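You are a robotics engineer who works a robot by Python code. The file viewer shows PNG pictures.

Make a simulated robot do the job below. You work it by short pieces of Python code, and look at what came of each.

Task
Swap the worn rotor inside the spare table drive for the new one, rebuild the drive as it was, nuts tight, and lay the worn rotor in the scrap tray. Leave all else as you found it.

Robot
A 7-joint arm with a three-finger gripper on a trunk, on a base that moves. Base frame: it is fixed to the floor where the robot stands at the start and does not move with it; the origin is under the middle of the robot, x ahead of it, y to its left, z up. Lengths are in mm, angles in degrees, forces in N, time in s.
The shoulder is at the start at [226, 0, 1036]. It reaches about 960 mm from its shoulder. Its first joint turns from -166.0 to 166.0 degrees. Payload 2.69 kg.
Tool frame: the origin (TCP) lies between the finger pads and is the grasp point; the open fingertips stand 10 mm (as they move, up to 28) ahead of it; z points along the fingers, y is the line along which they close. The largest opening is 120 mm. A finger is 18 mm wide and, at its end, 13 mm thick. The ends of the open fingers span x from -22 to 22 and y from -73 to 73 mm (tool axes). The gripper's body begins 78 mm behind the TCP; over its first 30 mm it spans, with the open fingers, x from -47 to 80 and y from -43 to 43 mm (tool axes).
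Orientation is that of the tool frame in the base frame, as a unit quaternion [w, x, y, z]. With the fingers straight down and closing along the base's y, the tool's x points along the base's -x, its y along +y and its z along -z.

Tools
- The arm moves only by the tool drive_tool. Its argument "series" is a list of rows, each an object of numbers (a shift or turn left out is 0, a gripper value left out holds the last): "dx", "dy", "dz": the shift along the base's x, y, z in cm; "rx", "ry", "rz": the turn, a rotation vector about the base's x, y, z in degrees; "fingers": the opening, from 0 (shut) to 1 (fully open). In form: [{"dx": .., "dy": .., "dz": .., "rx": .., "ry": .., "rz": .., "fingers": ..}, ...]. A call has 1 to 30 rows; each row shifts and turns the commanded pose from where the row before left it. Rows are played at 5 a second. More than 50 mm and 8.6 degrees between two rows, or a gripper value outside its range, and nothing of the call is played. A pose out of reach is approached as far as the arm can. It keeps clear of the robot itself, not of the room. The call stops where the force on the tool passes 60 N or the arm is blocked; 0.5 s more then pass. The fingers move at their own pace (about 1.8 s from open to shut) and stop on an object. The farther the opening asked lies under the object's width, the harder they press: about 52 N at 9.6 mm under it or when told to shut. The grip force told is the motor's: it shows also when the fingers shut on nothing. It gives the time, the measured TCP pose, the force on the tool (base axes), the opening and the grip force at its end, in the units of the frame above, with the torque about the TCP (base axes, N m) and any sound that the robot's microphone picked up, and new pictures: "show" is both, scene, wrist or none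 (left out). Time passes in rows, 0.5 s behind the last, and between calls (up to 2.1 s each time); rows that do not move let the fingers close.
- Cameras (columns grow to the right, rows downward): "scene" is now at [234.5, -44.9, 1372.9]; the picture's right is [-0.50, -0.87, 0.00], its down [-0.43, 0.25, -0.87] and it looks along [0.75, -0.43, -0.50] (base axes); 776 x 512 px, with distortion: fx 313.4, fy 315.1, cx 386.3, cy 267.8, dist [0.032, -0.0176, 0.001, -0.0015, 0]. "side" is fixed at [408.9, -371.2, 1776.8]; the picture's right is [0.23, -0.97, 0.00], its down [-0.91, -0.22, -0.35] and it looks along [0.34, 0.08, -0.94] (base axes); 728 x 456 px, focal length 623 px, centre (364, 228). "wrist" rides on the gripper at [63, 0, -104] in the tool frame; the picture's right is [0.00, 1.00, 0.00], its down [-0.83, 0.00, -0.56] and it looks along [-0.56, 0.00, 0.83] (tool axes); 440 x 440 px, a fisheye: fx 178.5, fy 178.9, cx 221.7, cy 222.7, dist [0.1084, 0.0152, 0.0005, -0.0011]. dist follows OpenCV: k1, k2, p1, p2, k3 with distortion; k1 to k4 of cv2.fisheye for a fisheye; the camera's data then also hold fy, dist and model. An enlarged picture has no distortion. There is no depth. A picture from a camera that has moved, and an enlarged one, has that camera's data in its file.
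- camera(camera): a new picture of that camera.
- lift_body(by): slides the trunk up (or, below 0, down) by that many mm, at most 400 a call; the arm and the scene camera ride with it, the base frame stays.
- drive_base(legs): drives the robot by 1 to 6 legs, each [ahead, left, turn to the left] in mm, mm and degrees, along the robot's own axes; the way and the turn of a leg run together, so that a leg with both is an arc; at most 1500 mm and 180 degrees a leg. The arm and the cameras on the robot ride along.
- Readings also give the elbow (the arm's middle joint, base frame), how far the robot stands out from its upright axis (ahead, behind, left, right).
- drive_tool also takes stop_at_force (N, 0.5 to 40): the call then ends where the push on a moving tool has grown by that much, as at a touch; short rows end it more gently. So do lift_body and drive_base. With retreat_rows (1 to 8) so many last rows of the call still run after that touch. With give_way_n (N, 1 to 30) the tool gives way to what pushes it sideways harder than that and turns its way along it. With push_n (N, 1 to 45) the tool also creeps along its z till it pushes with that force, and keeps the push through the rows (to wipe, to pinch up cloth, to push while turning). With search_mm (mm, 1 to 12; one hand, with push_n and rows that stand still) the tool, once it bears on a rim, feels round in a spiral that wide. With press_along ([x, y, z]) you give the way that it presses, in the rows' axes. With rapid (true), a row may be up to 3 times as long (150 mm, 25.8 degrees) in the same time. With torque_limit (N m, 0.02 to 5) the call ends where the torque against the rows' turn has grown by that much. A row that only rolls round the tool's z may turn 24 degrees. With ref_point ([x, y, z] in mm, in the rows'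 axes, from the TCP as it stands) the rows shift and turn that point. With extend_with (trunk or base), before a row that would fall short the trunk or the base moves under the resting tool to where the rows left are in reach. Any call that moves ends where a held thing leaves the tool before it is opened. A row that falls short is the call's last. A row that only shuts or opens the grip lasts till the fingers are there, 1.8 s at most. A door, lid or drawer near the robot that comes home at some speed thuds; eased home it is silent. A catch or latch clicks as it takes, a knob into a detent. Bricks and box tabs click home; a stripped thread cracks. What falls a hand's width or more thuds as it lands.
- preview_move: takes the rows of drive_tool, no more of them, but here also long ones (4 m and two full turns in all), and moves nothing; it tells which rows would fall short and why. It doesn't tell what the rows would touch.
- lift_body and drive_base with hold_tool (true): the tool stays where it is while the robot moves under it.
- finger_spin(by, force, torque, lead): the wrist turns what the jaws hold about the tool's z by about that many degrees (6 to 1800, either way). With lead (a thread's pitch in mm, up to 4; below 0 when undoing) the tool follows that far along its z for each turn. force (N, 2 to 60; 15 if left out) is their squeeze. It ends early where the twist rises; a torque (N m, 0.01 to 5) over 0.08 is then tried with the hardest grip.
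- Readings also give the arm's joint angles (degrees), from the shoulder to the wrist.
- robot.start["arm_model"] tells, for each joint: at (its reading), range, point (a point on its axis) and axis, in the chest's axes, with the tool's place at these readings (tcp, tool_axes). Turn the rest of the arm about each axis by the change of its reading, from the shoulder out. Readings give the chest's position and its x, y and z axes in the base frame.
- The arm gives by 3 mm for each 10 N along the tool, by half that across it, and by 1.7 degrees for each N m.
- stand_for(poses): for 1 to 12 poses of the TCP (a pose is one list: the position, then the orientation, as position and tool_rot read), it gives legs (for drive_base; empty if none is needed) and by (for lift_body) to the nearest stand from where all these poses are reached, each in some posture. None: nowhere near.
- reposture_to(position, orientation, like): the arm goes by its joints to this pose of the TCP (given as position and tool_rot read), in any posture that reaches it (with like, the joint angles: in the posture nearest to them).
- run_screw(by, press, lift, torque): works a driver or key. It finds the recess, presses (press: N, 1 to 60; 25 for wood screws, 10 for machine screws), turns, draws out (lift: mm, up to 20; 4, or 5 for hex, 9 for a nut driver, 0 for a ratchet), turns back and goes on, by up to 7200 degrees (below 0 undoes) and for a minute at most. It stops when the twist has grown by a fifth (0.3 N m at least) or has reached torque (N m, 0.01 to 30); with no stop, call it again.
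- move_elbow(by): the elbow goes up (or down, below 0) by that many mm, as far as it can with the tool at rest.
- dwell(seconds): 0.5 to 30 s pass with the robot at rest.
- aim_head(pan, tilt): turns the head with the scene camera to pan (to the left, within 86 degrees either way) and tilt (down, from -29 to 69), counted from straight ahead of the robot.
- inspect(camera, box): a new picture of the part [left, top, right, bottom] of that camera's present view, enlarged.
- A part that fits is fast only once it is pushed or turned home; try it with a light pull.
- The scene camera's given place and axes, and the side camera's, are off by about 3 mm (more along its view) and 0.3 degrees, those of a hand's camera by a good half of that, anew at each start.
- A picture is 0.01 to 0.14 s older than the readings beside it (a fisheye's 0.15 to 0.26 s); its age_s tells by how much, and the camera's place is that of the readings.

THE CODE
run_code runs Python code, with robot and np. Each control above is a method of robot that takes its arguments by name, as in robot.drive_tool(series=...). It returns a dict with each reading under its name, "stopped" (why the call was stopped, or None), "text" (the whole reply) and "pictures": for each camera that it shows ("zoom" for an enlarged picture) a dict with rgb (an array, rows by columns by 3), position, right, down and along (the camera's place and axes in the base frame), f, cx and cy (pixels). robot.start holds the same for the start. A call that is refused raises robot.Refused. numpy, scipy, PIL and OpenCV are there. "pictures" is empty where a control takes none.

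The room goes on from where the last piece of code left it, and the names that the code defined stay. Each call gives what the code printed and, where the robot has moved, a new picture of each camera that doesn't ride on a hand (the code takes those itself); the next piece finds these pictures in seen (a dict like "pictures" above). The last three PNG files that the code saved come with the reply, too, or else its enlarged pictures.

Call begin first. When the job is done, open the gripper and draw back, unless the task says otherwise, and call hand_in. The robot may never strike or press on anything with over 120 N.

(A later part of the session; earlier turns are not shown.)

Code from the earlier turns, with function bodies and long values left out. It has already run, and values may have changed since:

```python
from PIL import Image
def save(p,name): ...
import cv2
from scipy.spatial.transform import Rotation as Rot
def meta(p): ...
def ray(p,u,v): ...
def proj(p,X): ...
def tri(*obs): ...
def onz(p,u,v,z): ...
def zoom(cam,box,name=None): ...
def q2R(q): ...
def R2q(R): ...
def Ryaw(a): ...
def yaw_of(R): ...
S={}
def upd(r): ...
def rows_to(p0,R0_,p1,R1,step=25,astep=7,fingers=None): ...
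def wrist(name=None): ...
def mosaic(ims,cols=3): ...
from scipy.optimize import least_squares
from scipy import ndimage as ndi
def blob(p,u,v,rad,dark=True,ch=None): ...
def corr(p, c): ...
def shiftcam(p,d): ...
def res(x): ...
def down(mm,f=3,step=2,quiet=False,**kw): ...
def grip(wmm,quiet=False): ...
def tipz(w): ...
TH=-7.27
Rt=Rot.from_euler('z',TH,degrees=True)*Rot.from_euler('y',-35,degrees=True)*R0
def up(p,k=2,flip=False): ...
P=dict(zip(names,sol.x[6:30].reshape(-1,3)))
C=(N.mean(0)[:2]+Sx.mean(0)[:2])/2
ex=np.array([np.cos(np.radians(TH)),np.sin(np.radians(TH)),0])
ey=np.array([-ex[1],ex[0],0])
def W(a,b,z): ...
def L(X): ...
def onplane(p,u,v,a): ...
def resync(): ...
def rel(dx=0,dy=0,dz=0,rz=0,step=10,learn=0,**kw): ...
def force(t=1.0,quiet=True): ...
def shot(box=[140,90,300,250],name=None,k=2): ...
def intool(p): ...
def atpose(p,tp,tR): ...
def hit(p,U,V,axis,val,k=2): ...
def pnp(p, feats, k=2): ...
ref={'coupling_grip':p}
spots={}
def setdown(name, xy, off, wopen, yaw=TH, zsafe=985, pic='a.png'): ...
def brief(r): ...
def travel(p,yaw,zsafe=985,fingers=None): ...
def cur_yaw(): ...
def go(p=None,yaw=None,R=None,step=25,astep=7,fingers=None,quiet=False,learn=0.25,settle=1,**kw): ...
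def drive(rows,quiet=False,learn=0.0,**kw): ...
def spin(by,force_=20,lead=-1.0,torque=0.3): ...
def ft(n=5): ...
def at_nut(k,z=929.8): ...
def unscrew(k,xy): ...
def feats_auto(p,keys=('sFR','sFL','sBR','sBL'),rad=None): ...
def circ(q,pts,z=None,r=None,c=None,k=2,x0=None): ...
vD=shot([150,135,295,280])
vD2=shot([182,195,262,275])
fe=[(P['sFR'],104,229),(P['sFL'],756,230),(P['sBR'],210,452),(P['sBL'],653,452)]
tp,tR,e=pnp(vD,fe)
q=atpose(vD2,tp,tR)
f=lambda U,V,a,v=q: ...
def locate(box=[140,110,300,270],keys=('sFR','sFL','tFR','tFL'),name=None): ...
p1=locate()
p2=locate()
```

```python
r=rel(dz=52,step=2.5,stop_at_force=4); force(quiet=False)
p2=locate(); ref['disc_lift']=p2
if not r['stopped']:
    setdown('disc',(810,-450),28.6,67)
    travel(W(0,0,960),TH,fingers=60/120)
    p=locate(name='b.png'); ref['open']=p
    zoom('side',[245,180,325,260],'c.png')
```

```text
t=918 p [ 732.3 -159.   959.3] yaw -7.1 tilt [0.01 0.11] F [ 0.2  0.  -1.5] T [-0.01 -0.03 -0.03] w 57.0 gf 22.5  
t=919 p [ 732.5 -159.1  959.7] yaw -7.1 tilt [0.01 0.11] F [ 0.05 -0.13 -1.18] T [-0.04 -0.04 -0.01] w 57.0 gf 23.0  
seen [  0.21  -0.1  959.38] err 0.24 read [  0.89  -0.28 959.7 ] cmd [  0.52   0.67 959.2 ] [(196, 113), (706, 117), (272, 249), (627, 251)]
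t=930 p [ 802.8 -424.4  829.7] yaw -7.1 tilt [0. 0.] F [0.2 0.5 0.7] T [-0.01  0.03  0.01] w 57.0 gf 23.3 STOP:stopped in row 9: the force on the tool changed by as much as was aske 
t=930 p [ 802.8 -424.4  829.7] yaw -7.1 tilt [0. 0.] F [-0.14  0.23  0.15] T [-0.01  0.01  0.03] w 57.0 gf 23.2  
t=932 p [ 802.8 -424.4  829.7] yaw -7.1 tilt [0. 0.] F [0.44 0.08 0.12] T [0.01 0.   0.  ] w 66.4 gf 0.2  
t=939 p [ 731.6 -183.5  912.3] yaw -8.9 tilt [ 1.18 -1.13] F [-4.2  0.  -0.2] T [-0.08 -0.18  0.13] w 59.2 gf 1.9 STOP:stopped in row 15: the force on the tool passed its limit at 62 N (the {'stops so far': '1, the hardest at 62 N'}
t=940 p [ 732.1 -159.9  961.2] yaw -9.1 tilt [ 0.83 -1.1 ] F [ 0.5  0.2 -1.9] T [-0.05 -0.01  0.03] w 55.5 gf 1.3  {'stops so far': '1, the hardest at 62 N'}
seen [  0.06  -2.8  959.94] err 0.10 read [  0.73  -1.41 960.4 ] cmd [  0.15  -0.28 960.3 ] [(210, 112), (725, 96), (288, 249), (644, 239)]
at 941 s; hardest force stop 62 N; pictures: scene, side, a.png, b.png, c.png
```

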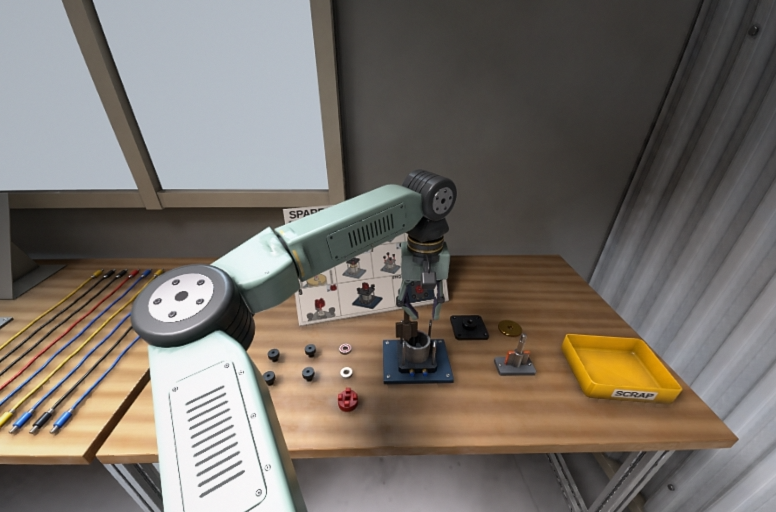

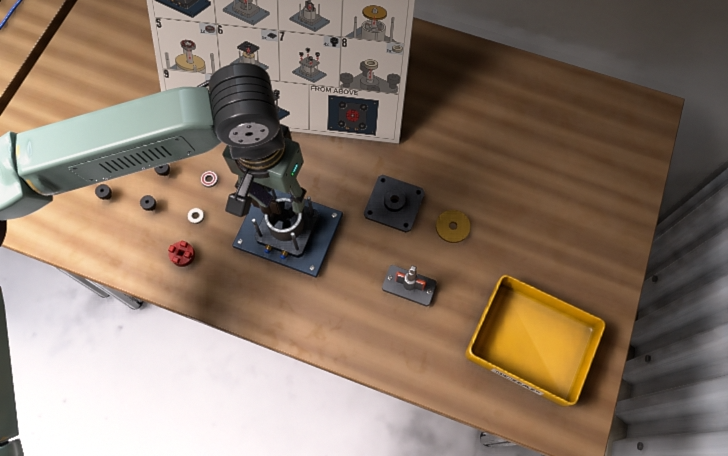

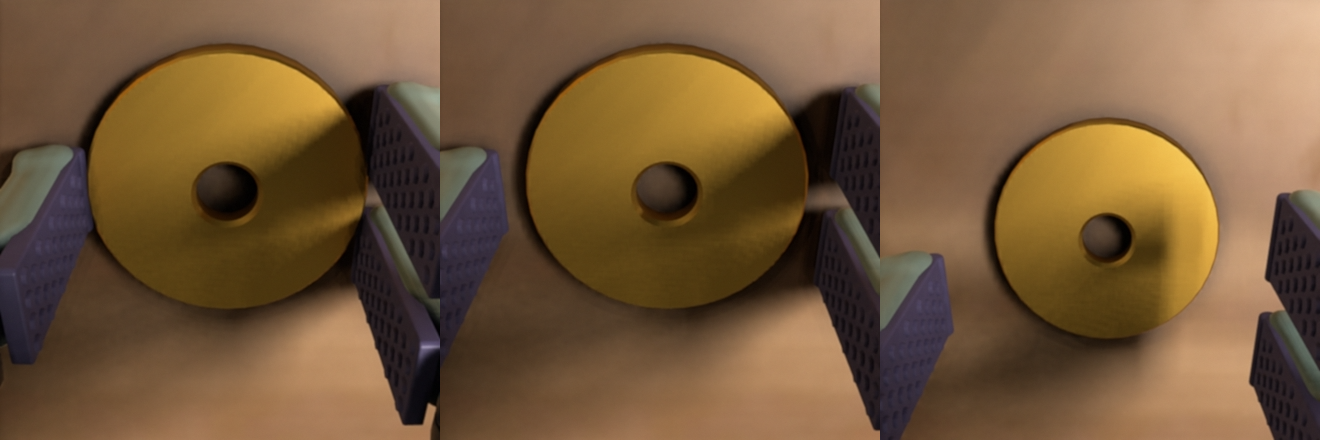

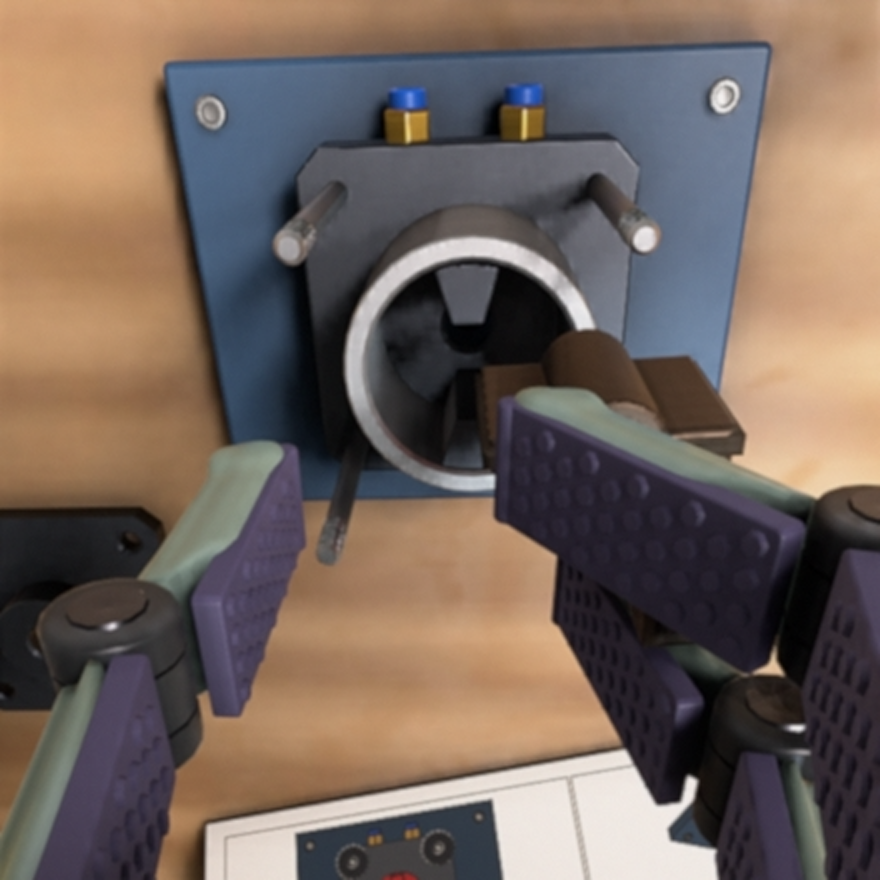

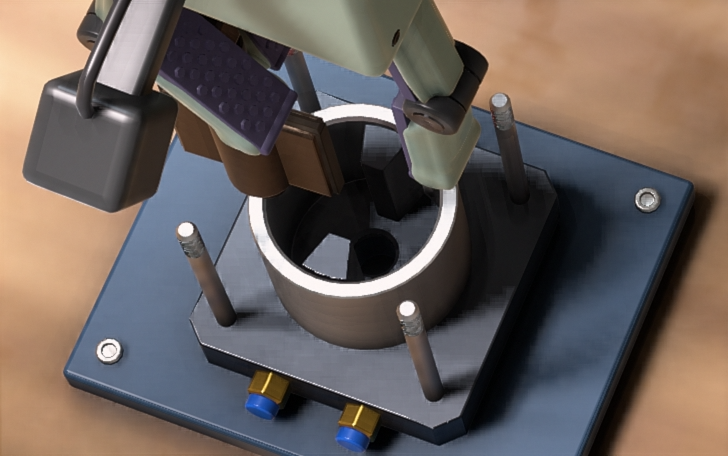

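```python
print(S['r']['text'])
zoom('scene',[380,280,460,360],'a.png')
zoom('side',[225,155,315,245],'b.png')
p=zoom('wrist',[215,160,315,260]); Image.fromarray(up(p)).save('c.png')
print(spots['disc']['after']['tp'],spots['disc']['after']['cp'])
```

```text
time: 940.9
position: [732.2, -160.2, 960.4]
tool_rot: [0.008, 0.079, 0.997, -0.009]
contact_force: [-0.3, -0.3, -1.4]
mean force: [0.28, -0.09, -2.27]
wrist_torque: [-0.09, -0.01, 0.01]
grip_width: 55.5
grasp_force: 1.0
joint angles: [-31.1, 105.0, 80.3, 92.2, 74.7, 97.5, 125.3]
elbow: [543.6, 145.1, 1130.8]
trunk travel left (down, up): [-609.0, 4.0]
robot x, y, heading: [-1.3, -1.1, 0.0]
stands out: [780.0, 306.0, 306.0, 306.0]
chest position: [125.2, -1.3, 1031.3]
chest axes: [[1.0, -0.0037, -0.0002], [0.0037, 1.0, 0.0], [0.0002, 0.0, 1.0]]
head pan, tilt: [-8.0, 32.1]
stops so far: 1, the hardest at 62 N
[ 802.2 -424.3  865. ] [ 802.8 -424.4  864.7]
at 941 s; pictures: a.png, b.png, c.png
```

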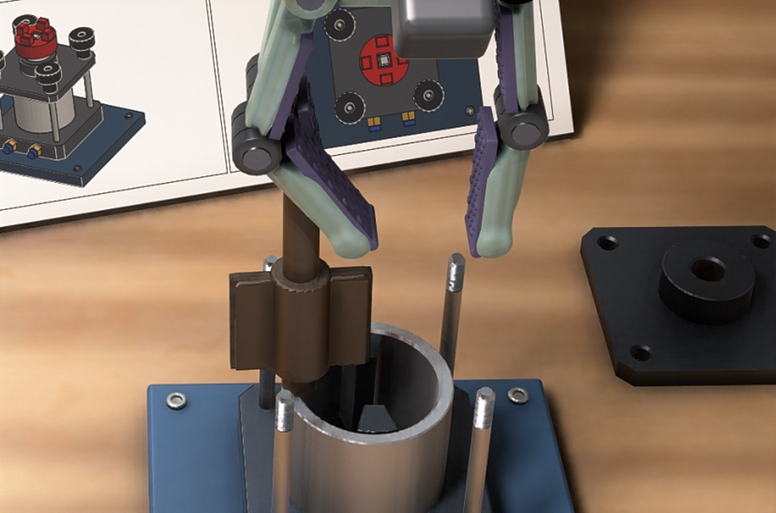

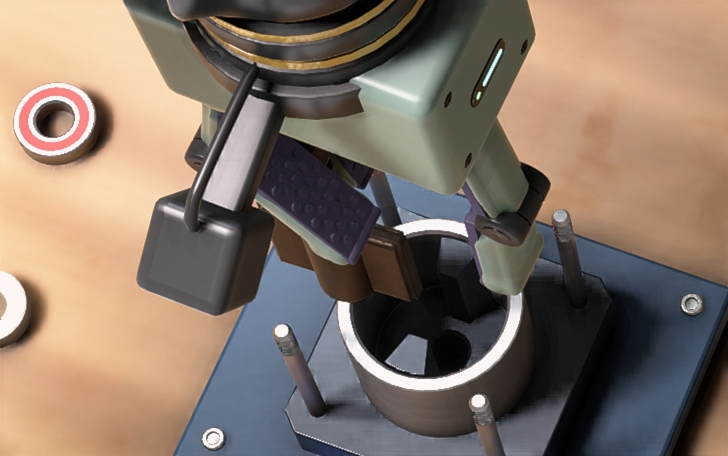

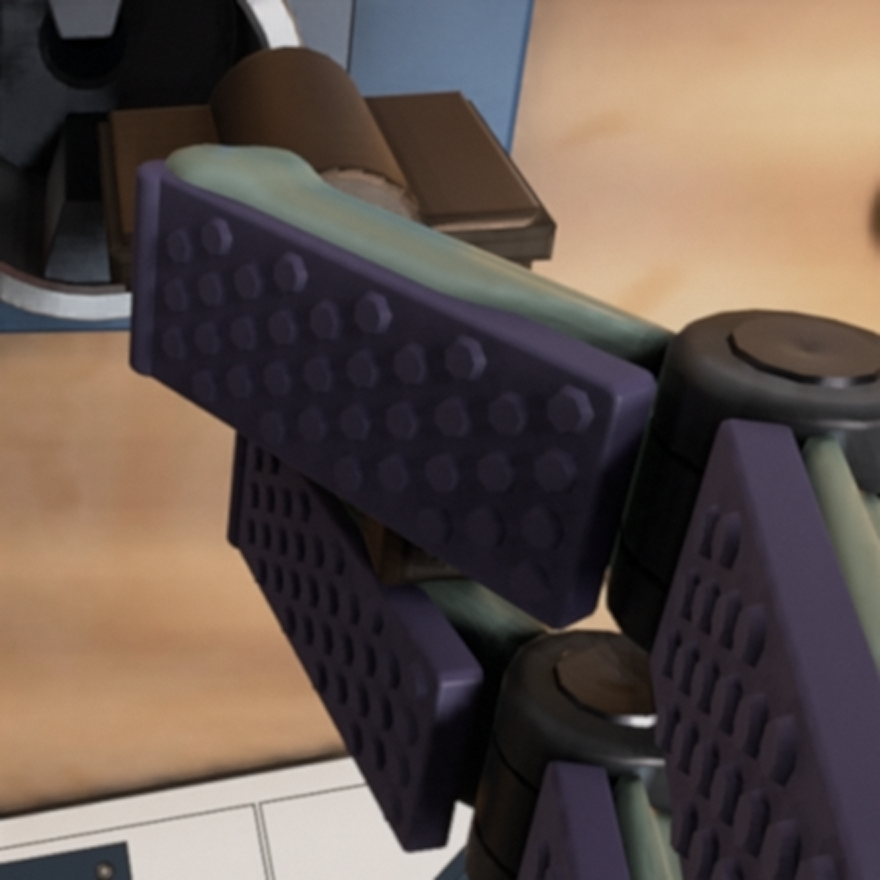

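```python
for tgt in ([802.5,-424.4,985],[802.5,-424.4,900],[810,-450,985],[690,-378,1030],[640,-585,1000],[640,-585,900]):
    print(tgt,robot.preview_move(series=rows_to(S['p'],S['R'],tgt,S['R'],step=1000,astep=100))['text'])
class Off(Exception): pass
_drive=drive
def drive(rows,quiet=False,learn=0.0,**kw):
    r=None
    for i in range(0,len(rows),30):
        part=rows[i:i+30]
        r=upd(robot.drive_tool(series=part,**kw))
        if r['stopped'] or any(k in kw for k in ('push_n','give_way_n')):
            resync()
            if r['stopped']:
                if 'stop_at_force' not in kw and 'torque_limit' not in kw and 'push_n' not in kw or 'passed its limit' in r['stopped']:
                    print(r['text']); raise Off('stopped')
                break
        else:
            for row in part:
                S['cp']=S['cp']+10*np.array([row.get('dx',0),row.get('dy',0),row.get('dz',0)])
                S['cR']=Rot.from_rotvec([row.get('rx',0),row.get('ry',0),row.get('rz',0)],degrees=True)*S['cR']
            if np.linalg.norm(S['cp']-S['p'])>6 or np.degrees((S['R']*S['cR'].inv()).magnitude())>4:
                print('commanded',S['cp']); print(r['text']); resync(); raise Off('the tool is not where it was sent')
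    if learn and not r['stopped']:
        S['cp']=S['cp']+learn*(S['p']-S['cp'])
        S['cR']=Rot.from_rotvec(0.5*(S['R']*S['cR'].inv()).as_rotvec())*S['cR']
    if not quiet or r['stopped']: brief(r)
    return r
def calib(p,pts):
    def rs(x): return np.concatenate([(proj(shiftcam(p,x),P[k])[0]-uv)/0.7 for k,uv in pts.items()]+[x[:3]/4,x[3:]/0.3])
    s=least_squares(rs,np.zeros(6)); print('calib',s.x,np.sqrt((s.fun[:-6]**2).mean())*0.7); return shiftcam(p,s.x),s.x
sc=zoom('scene',[380,280,460,360]); sd=zoom('side',[225,155,315,245])
sc,xs=calib(sc,dict(sBL=(176,401),sBR=(518,396),tFL=(285,397),tFR=(485,394),tBR=(457,259)))
sd,xd=calib(sd,dict(sFL=(213,439),sBR=(692,303),tFL=(283,332),tFR=(478,403),tBR=(560,216)))
wq=atpose(p,ref['open']['fp'],ref['open']['fR'])
h=lambda U,V:(wq,(U-.5)/2,(V-.5)/2)
for nm,o in dict(vane_bot_left=[(sc,234,370),h(462,92)],vane_top_left=[(sc,234,277),h(535,218)],vane_bot_right=[(sc,368,365),h(112,110),(sd,410,301)],hub_top_front=[(sc,301,290),h(350,170)],hub_bot_front=[(sc,301,381),h(285,47)]).items():
    X,e=tri(*o); print(nm,L(X),e)
```

```text
[802.5, -424.4, 985] would fall short: row 1 (row 1: the arm is stretched; short by 15.0 mm and 0.0 degrees; no clear posture reaches the last pose from here; it does with the base 100.0 mm ahead and 0.0 to the left; it does with the tool turned by [-5.0, -30.0, 1.0] degrees about the base axes; with extend_with the robot looks for a place from which the rows are in reach)
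[802.5, -424.4, 900] every row is in reach
[810, -450, 985] would fall short: row 1 (row 1: the arm is stretched; short by 42.0 mm and 0.0 degrees; no clear posture reaches the last pose from here; it does with the base 71.0 mm ahead and -71.0 to the left; it does with the tool turned by [-5.0, -30.0, 1.0] degrees about the base axes; with extend_with the robot looks for a place from which the rows are in reach)
[690, -378, 1030] every row is in reach
[640, -585, 1000] would fall short: row 1 (row 1: the arm is stretched; short by 22.0 mm and 0.0 degrees; no clear posture reaches the last pose from here; it does with the base 0.0 mm ahead and -100.0 to the left; it does with the tool turned by [-30.0, 5.0, 0.0] degrees about the base axes; with extend_with the robot looks for a place from which the rows are in reach)
[640, -585, 900] every row is in reach
calib [ 1.71 -1.01  2.42 -0.17 -0.05 -0.33] 0.27130854069671356
calib [-0.43  2.85  4.98  0.18  0.24 -0.2 ] 0.5633853638321971
vane_bot_left [ -6.78  46.59 884.18] [0.19, 0.19]
vane_top_left [ -5.26  46.57 923.03] [1.09, 1.09]
vane_bot_right [ -5.99   2.84 885.42] [0.84, 0.48, 0.5]
hub_top_front [-11.61  26.3  923.74] [0.02, 0.02]
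hub_bot_front [-12.83  24.6  884.68] [0.34, 0.34]
at 941 s; pictures: scene, side, 707_zoom.png, 708_zoom.png
```

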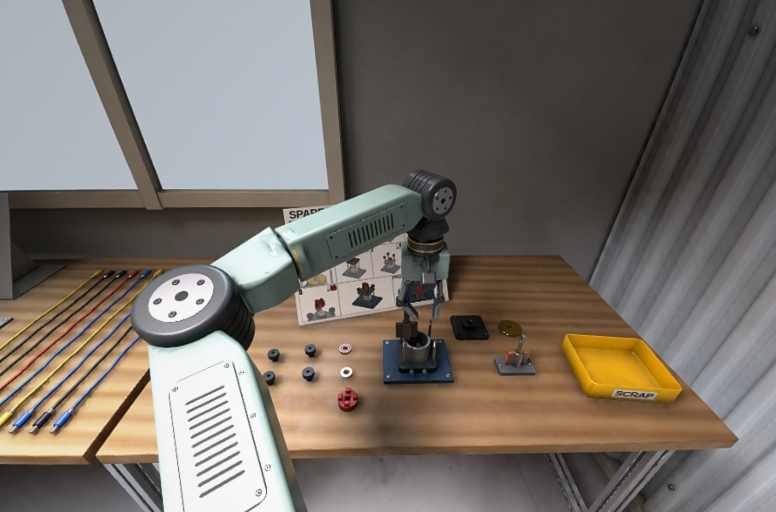

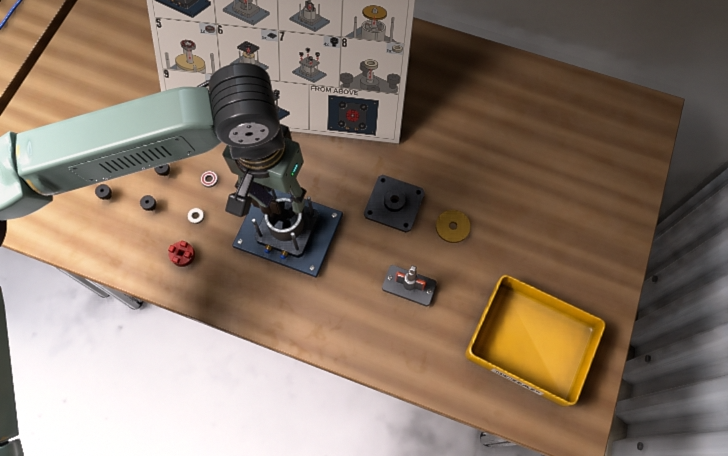

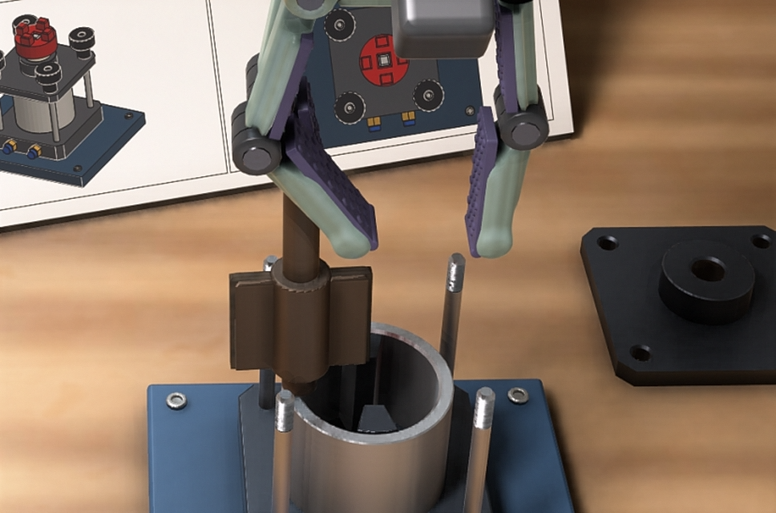

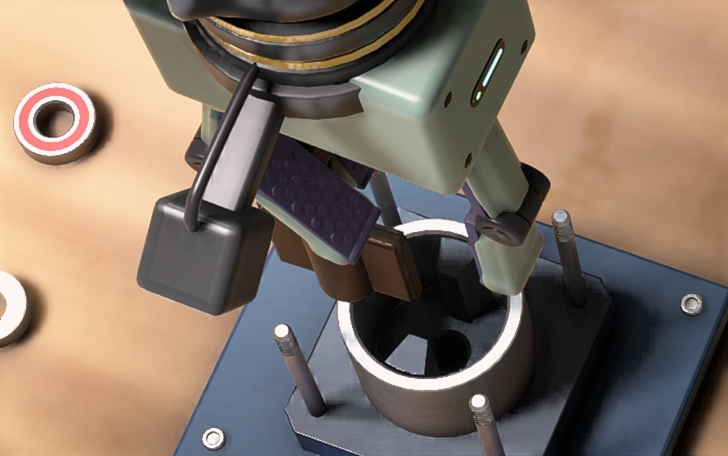

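```python
resync()
r=rel(dz=4,step=1,stop_at_force=4); force(quiet=False)
d=2.8*ex-24.8*ey
r=rel(*d,step=1.5,stop_at_force=4); force(quiet=False)
p=locate(box=[150,100,330,280],name='a.png')
sc=zoom('scene',[385,285,465,365],'b.png'); sd=zoom('side',[235,165,325,255],'c.png')
```

```text
t=942 p [ 731.3 -162.2  965. ] yaw -9.1 tilt [ 0.83 -1.1 ] F [ 0.  -0.3 -2.5] T [-0.03 -0.01  0.  ] w 55.5 gf 1.1  {'stops so far': '1, the hardest at 62 N'}
t=943 p [ 731.3 -162.1  964.8] yaw -9.1 tilt [ 0.83 -1.1 ] F [-0.15  0.17 -2.1 ] T [-0.07  0.01  0.02] w 54.7 gf 0.1  {'stops so far': '1, the hardest at 62 N'}
t=947 p [ 731.6 -187.1  964.2] yaw -9.1 tilt [ 0.72 -1.09] F [-0.3  0.4 -2.3] T [-0.07  0.02 -0.02] w 54.7 gf 0.0  {'stops so far': '1, the hardest at 62 N'}
t=948 p [ 731.6 -186.9  964.3] yaw -9.1 tilt [ 0.83 -1.1 ] F [-0.01  0.08 -2.08] T [-0.06  0.03 -0.02] w 54.7 gf 0.0  {'stops so far': '1, the hardest at 62 N'}
seen [  3.48 -29.03 964.15] err 0.22 read [  3.51 -27.97 964.3 ] cmd [  3.53 -26.21 964.4 ] [(223, 157), (661, 143), (323, 266), (628, 257)]
at 948 s; pictures: scene, side, a.png, b.png, c.png
```

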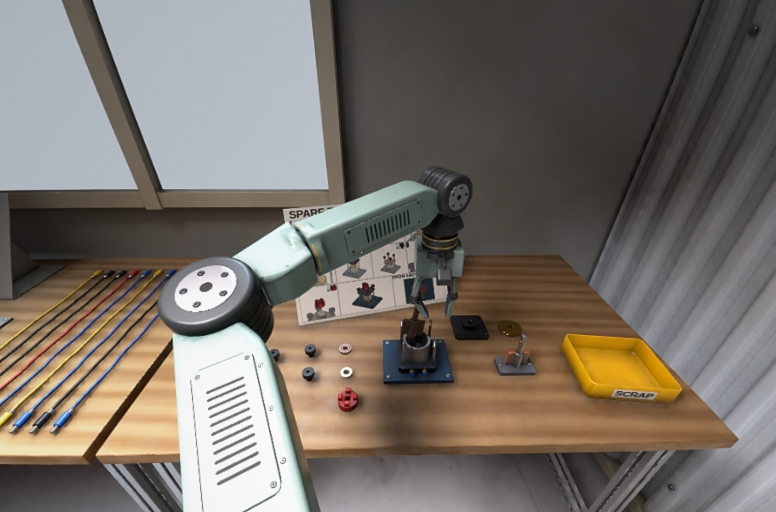

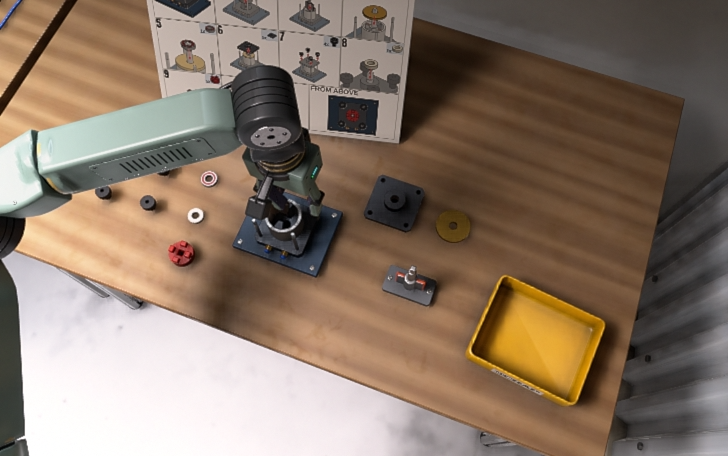

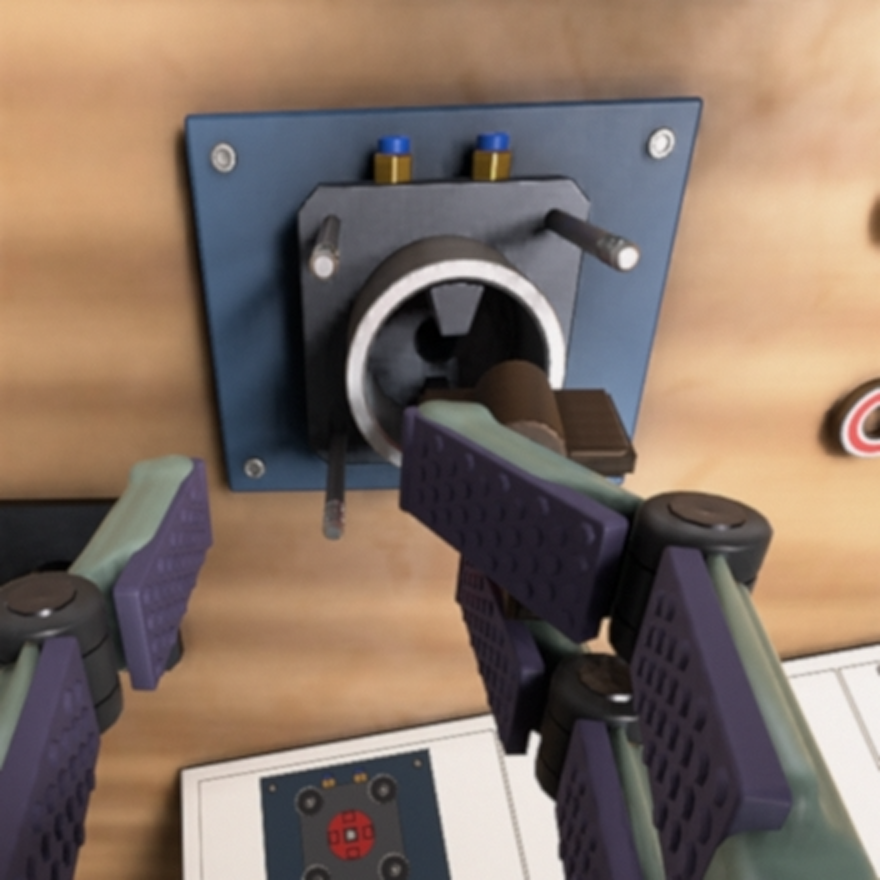

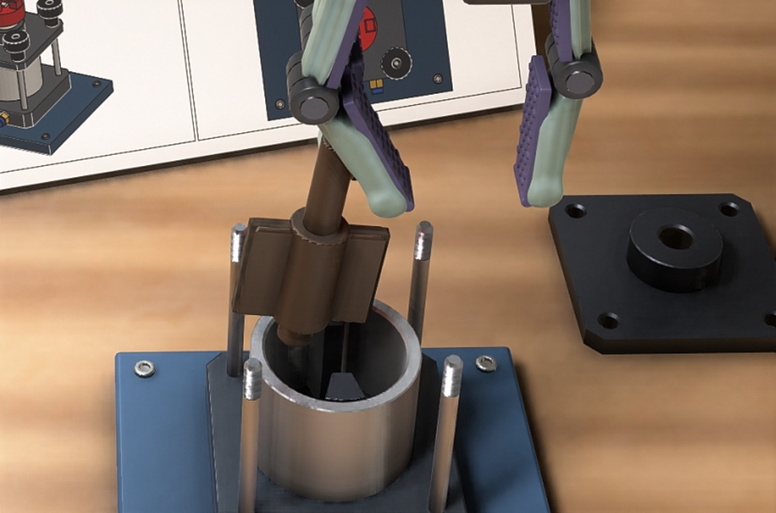

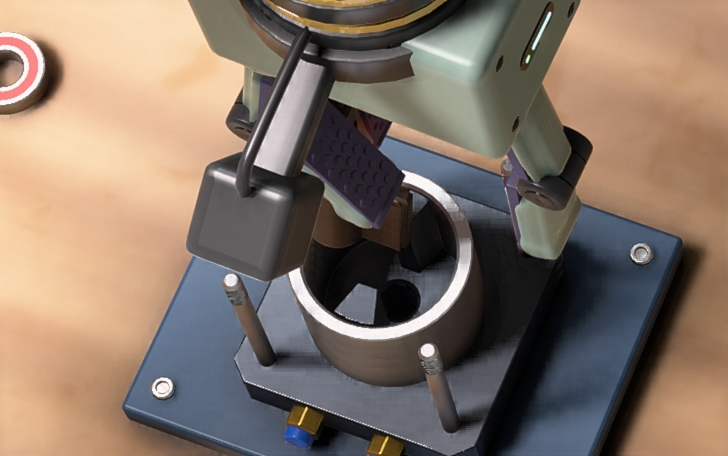

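```python
def brief(r):
    R=q2R(r['tool_rot']); z=R.as_matrix()[:,2]
    known={'stops so far','stopped','text','time','position','tool_rot','contact_force','wrist_torque','grip_width','grasp_force','joint angles','elbow','trunk travel left (down, up)','robot x, y, heading','stands out','chest position','chest axes','head pan, tilt','pictures','mean force',"joints allow a turn about the tool's z of"}
    extra={k:v for k,v in r.items() if k not in known and not k.startswith('stopped')}
    print('t=%.0f'%r['time'],'p',np.array(r['position']),'yaw %.1f'%yaw_of(R),'tilt',np.degrees(z[:2]),'F',np.array(r.get('mean force',r['contact_force'])),'T',np.array(r['wrist_torque']),'w',r['grip_width'],'gf',r['grasp_force'],('STOP:'+str(r['stopped'])[:70]) if r['stopped'] else '', extra if extra else '')
scc,xs=calib(sc,dict(sBL=(144,369),sBR=(486,364),tFL=(253,365),tFR=(452,361),tBR=(424,227),tBL=(238,229)))
wq=atpose(p,p['fp'],p['fR'])
RL=Rot.from_euler('z',TH,degrees=True)
def fit_rotor(ob,x0):
    def rs(x):
        R=RL*Rot.from_rotvec(x[3:6],degrees=True); o=W(*x[:3]); out=[]
        for q,m,uv in ob:
            m=np.array(m,float)*[1,x[6],x[7]]
            out.append(proj(q,o+R.apply(m))[0]-uv)
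        return np.concatenate(out+[[(x[6]-22.5)/1,(x[7]-39.5)/1]])
    s=least_squares(rs,np.array(list(x0)+[22.5,39.5])); print('rotor',s.x,'rms',np.sqrt((s.fun**2).mean())); return s.x
hw=lambda U,V:((U-.5)/2,(V-.5)/2)
ob=[(scc,(-3.3,1,1),(252,224)),(scc,(-3.3,-1,1),(386,235)),(scc,(-3.3,1,0),(235,310)),(scc,(-3.3,-1,0),(363,323)),
    (wq,(-3.3,1,0),hw(604,390)),(wq,(-3.3,1,1),hw(630,447)),(wq,(-3.3,-1,0),hw(425,390)),(wq,(-9.5,0,0),hw(516,360)),(scc,(-9.5,0,0),(298,335))]
xr=fit_rotor(ob,[0,8,889,12,0,0])
```

```text
calib [ 0.89 -1.8   1.99 -0.08 -0.13 -0.35] 0.47773786634860643
rotor [  2.13  13.78 886.88   7.55  -0.79  -0.06  21.71  39.54] rms 1.8108160203102748
at 948 s; pictures: none, as the robot has not moved
```

```python
def align(xr,target,tp,**kw):
    Rr=(RL*Rot.from_rotvec(xr[3:6],degrees=True)*RL.inv()).inv()
    new=np.array(target)+Rr.apply(tp-W(*xr[:3]))
    return go(S['cp']+new-tp,R=Rr*S['cR'],learn=0,**kw)
r=align(xr,W(0,0,889),p['fp'],step=1.5,astep=1,stop_at_force=4); force(quiet=False)
p=locate(box=[150,100,330,280],name='a.png')
sc=zoom('scene',[385,285,465,365],'b.png'); sd=zoom('side',[235,165,325,255],'c.png')
```

```text
t=950 p [ 732.  -191.1  972.4] yaw -9.1 tilt [-1.14 -8.62] F [-0.8 -0.6 -1.7] T [-0.1   0.   -0.01] w 54.7 gf 0.2  
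t=951 p [ 732.  -190.9  972.3] yaw -9.1 tilt [-1.14 -8.62] F [ 0.33  0.11 -2.03] T [-0.06 -0.01 -0.03] w 54.7 gf 0.3  
seen [  3.03 -32.41 971.53] err 0.25 read [  4.42 -31.89 972.3 ] cmd [  2.54 -29.47 971.45] [(310, 166), (752, 155), (385, 268), (690, 265)]
at 952 s; pictures: scene, side, a.png, b.png, c.png
```

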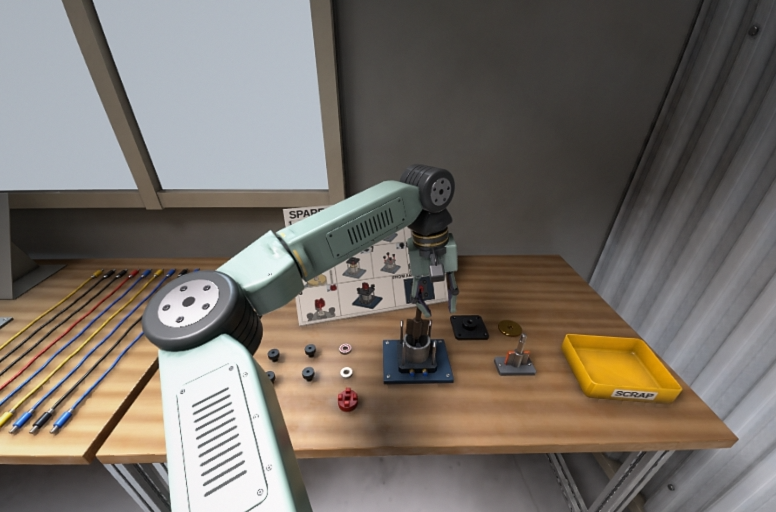

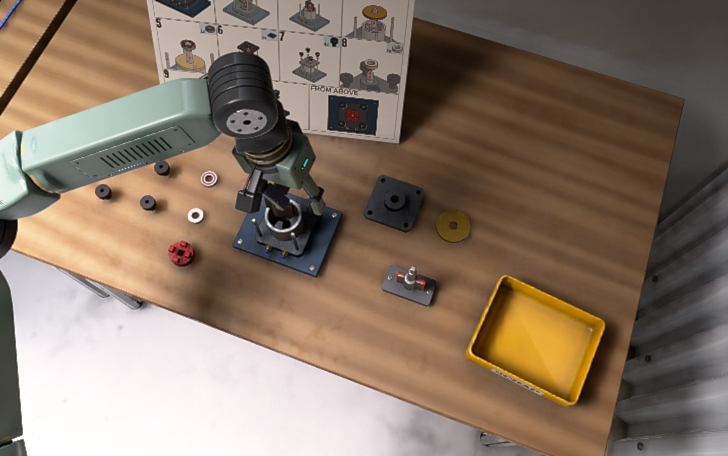

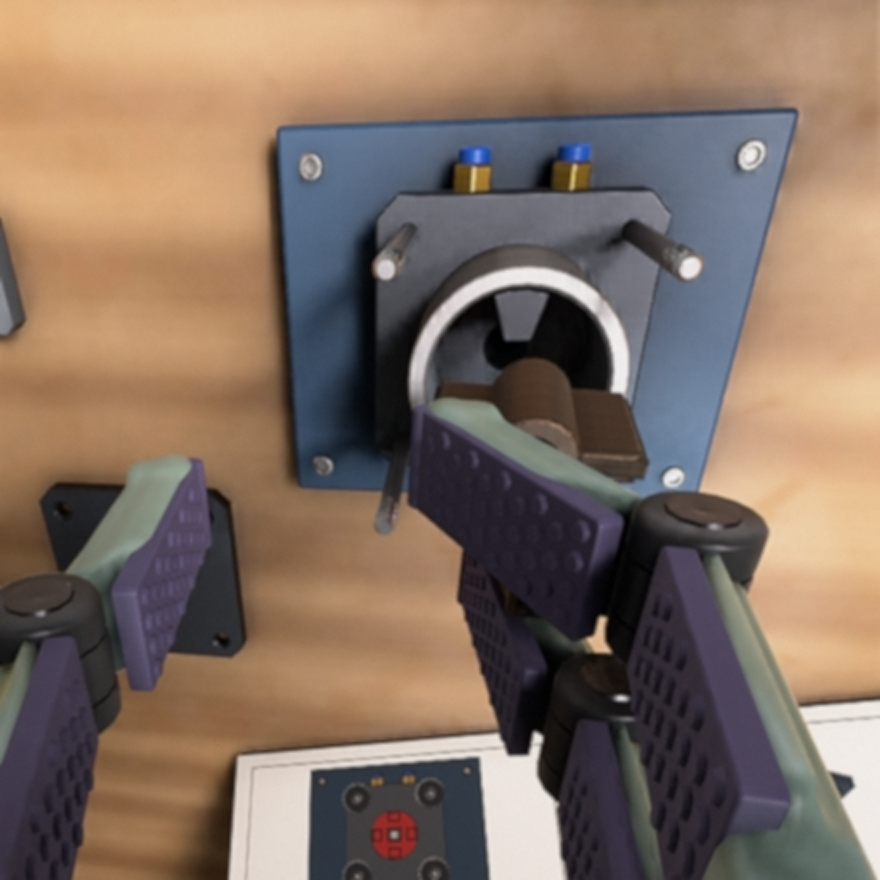

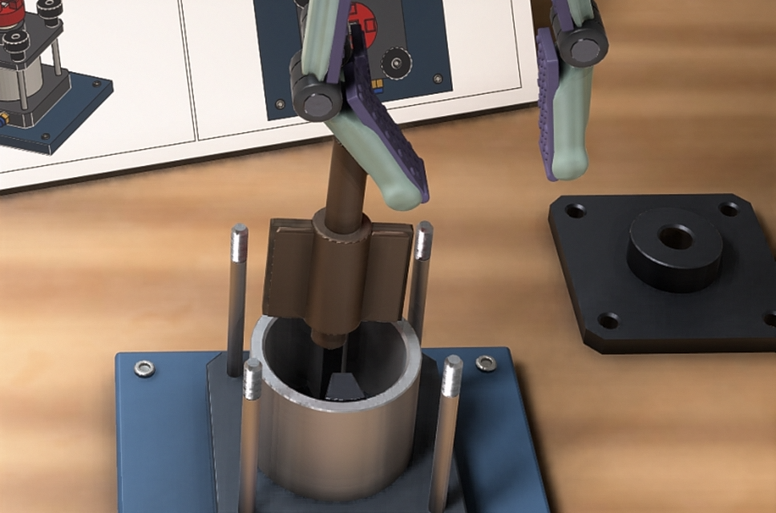

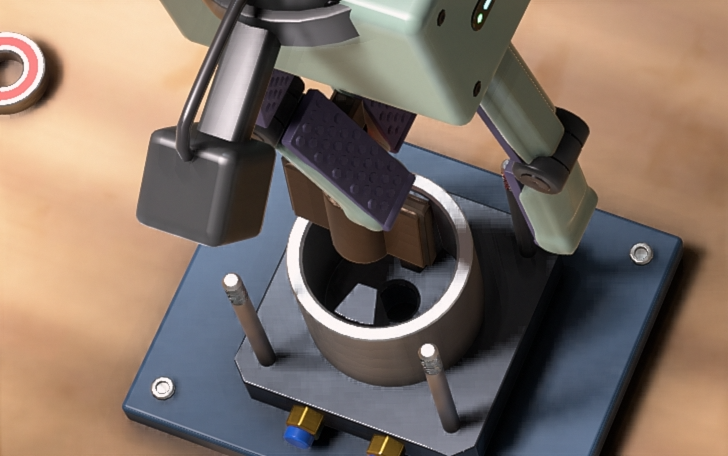

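```python
scc,xs=calib(sc,dict(sBL=(144,369),sBR=(486,364),tFL=(253,365),tFR=(452,361),tBR=(424,227),tBL=(238,229)))
wq=atpose(p,p['fp'],p['fR'])
ob=[(scc,(-3.3,1,1),(272,226)),(scc,(-3.3,-1,1),(408,231)),(scc,(-3.3,1,0),(265,317)),(scc,(-3.3,-1,0),(399,322)),
    (wq,(-3.3,1,0),hw(620,392)),(wq,(-3.3,1,1),hw(641,452)),(wq,(-3.3,-1,0),hw(443,384)),(wq,(-9.5,0,0),hw(532,357)),(scc,(-9.5,0,0),(332,334))]
xr=fit_rotor(ob,[0,2,889,2,0,0])
r=align(xr,W(0,0,885),p['fp'],step=1.5,astep=1,stop_at_force=3)
r=down(20,f=3,step=1); force(quiet=False)
p=locate(box=[150,100,330,280],name='a.png')
sc=zoom('scene',[385,285,465,365],'b.png'); sd=zoom('side',[235,165,325,255],'c.png')
```

```text
calib [ 0.89 -1.8   1.99 -0.08 -0.13 -0.35] 0.47773786634860643
rotor [ -0.37   3.   888.17   1.7    1.85  -2.01  21.88  38.92] rms 1.3625776645654637
t=953 p [ 727.6 -190.6  969.3] yaw -6.7 tilt [  0.75 -10.34] F [-0.4  0.4 -2.3] T [-0.04  0.03  0.  ] w 54.7 gf 0.2  
t=957 p [ 728.1 -191.   956.4] yaw -7.0 tilt [  0.73 -10.34] F [0.  0.4 0.4] T [ 0.01 -0.01  0.01] w 54.7 gf 0.0 STOP:stopped in row 17: the force on the tool changed by as much as was ask 
t=958 p [ 729.3 -191.5  956.7] yaw -7.0 tilt [  0.73 -10.34] F [ 0.35 -0.9   0.14] T [ 0.   -0.02 -0.01] w 54.7 gf 0.0  
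seen [  0.76 -33.09 956.73] err 0.18 read [  1.81 -32.82 956.7 ] cmd [  0.56 -32.48 956.4 ] [(321, 154), (798, 162), (394, 282), (727, 296)]
at 958 s; pictures: scene, side, a.png, b.png, c.png
```

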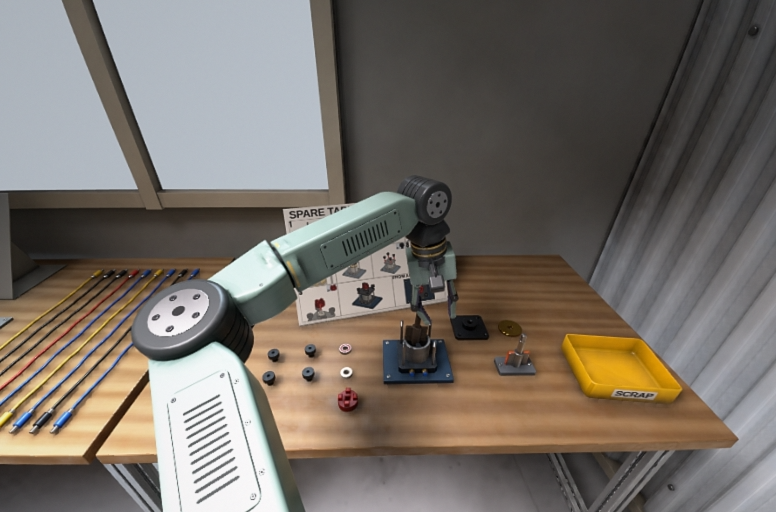

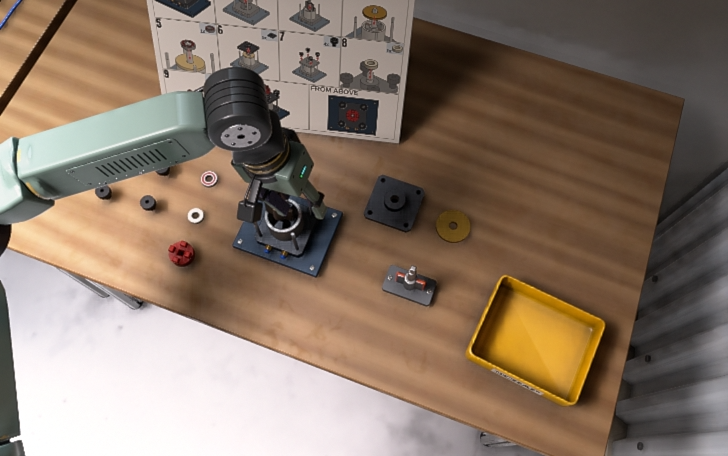

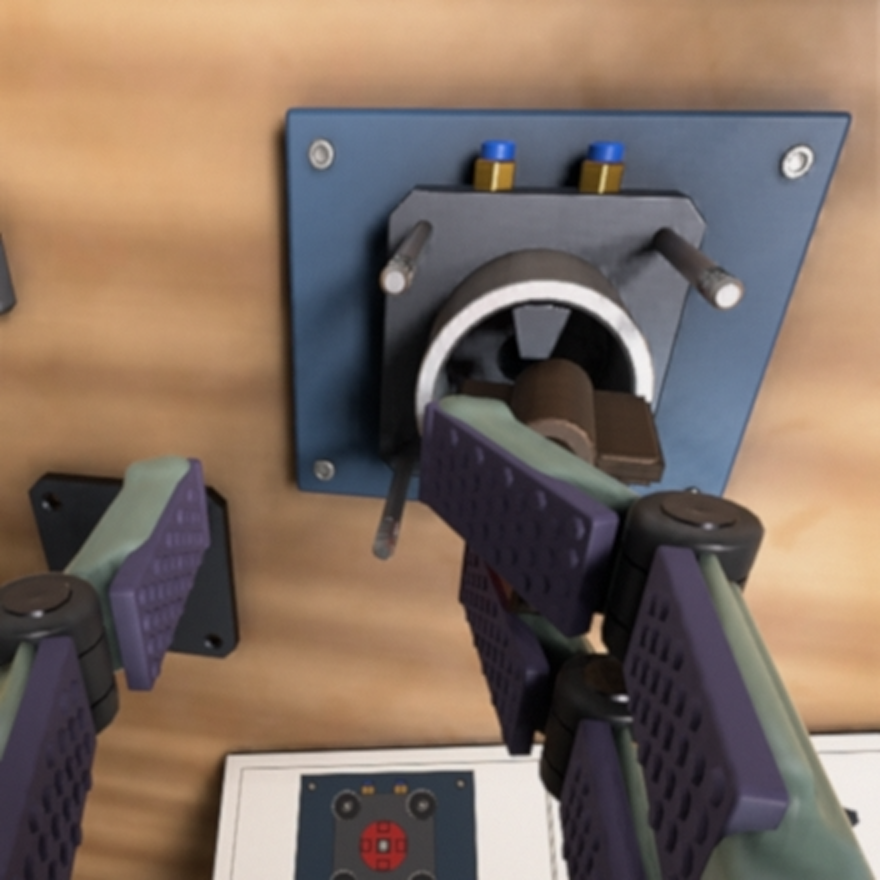

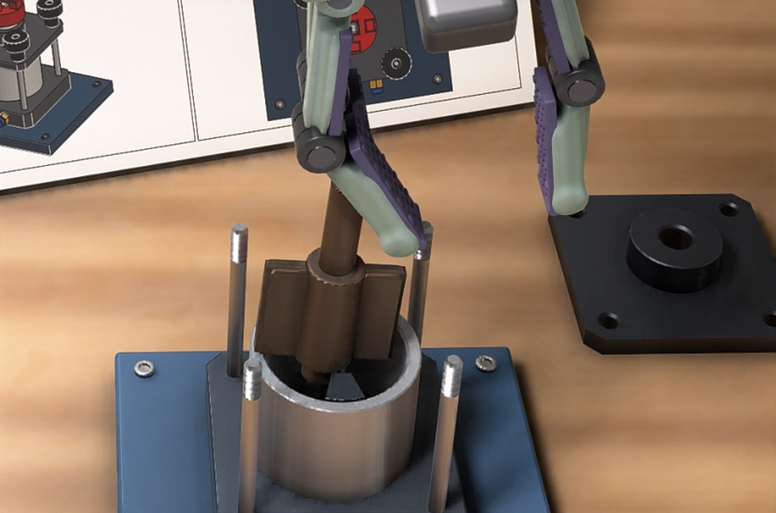

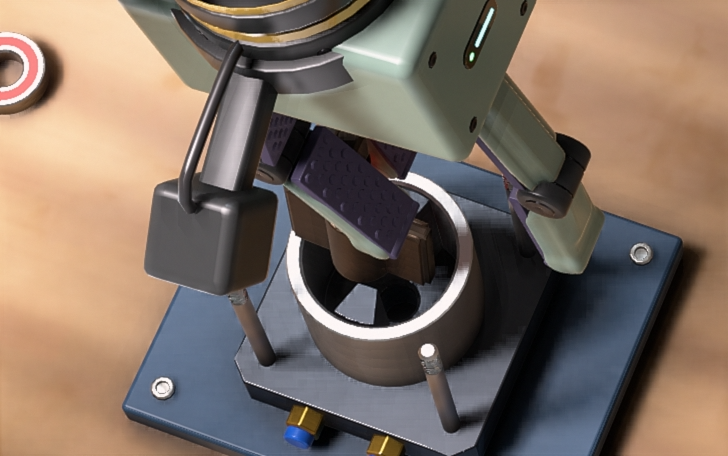

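```python
scc,xs=calib(sc,dict(sBL=(144,369),sBR=(486,364),tFL=(253,365),tFR=(452,361),tBR=(424,227),tBL=(238,229)))
wq=atpose(p,p['fp'],p['fR'])
ob=[(scc,(-3.3,1,1),(268,268)),(scc,(-3.3,-1,1),(401,273)),(scc,(-3.3,1,0),(260,353)),(scc,(-3.3,-1,0),(389,359)),
    (wq,(-3.3,1,0),hw(638,397)),(wq,(-3.3,1,1),hw(657,460)),(wq,(-3.3,-1,0),hw(466,380)),(wq,(-9.5,0,0),hw(553,358)),(scc,(-9.5,0,0),(322,372))]
xr=fit_rotor(ob,[0,2,872,2,0,0])
rel(dz=2,step=1,quiet=True)
x2=xr.copy(); x2[2]+=2; x2[3]*=0.5; x2[4]*=0.5
r=align(x2,W(0,-1.0,xr[2]+2),p['fp']+[0,0,2],step=1.5,astep=1,stop_at_force=3)
r=down(12,f=3,step=1.5); force(quiet=False)
p=locate(box=[150,100,330,280],name='a.png')
sc=zoom('scene',[385,285,465,365],'b.png'); sd=zoom('side',[235,165,325,255],'c.png')
```

```text
calib [ 1.07 -1.72  1.97 -0.08 -0.13 -0.35] 0.47675081611735887
rotor [ -1.06   4.91 872.01   2.59   0.02  -2.07  21.49  38.95] rms 1.4567651306829055
t=960 p [ 731.4 -193.4  958.4] yaw -5.0 tilt [  0.85 -11.56] F [ 0.  -0.2 -2.4] T [-0.06  0.03  0.05] w 54.7 gf 0.0  
t=962 p [ 731.4 -195.1  947.3] yaw -5.0 tilt [  0.85 -11.56] F [ 1.1 -0.4 -2.1] T [-0.04  0.   -0.03] w 54.7 gf 0.2  
t=963 p [ 731.5 -195.1  947.6] yaw -5.0 tilt [  0.85 -11.56] F [ 0.06 -0.06 -1.87] T [-0.08  0.   -0.02] w 54.7 gf 0.2  
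seen [  3.58 -36.89 946.51] err 0.20 read [  4.35 -36.13 947.5 ] cmd [  2.94 -36.38 947.24] [(345, 142), (850, 170), (421, 280), (781, 309)]
at 964 s; pictures: scene, side, a.png, b.png, c.png
```

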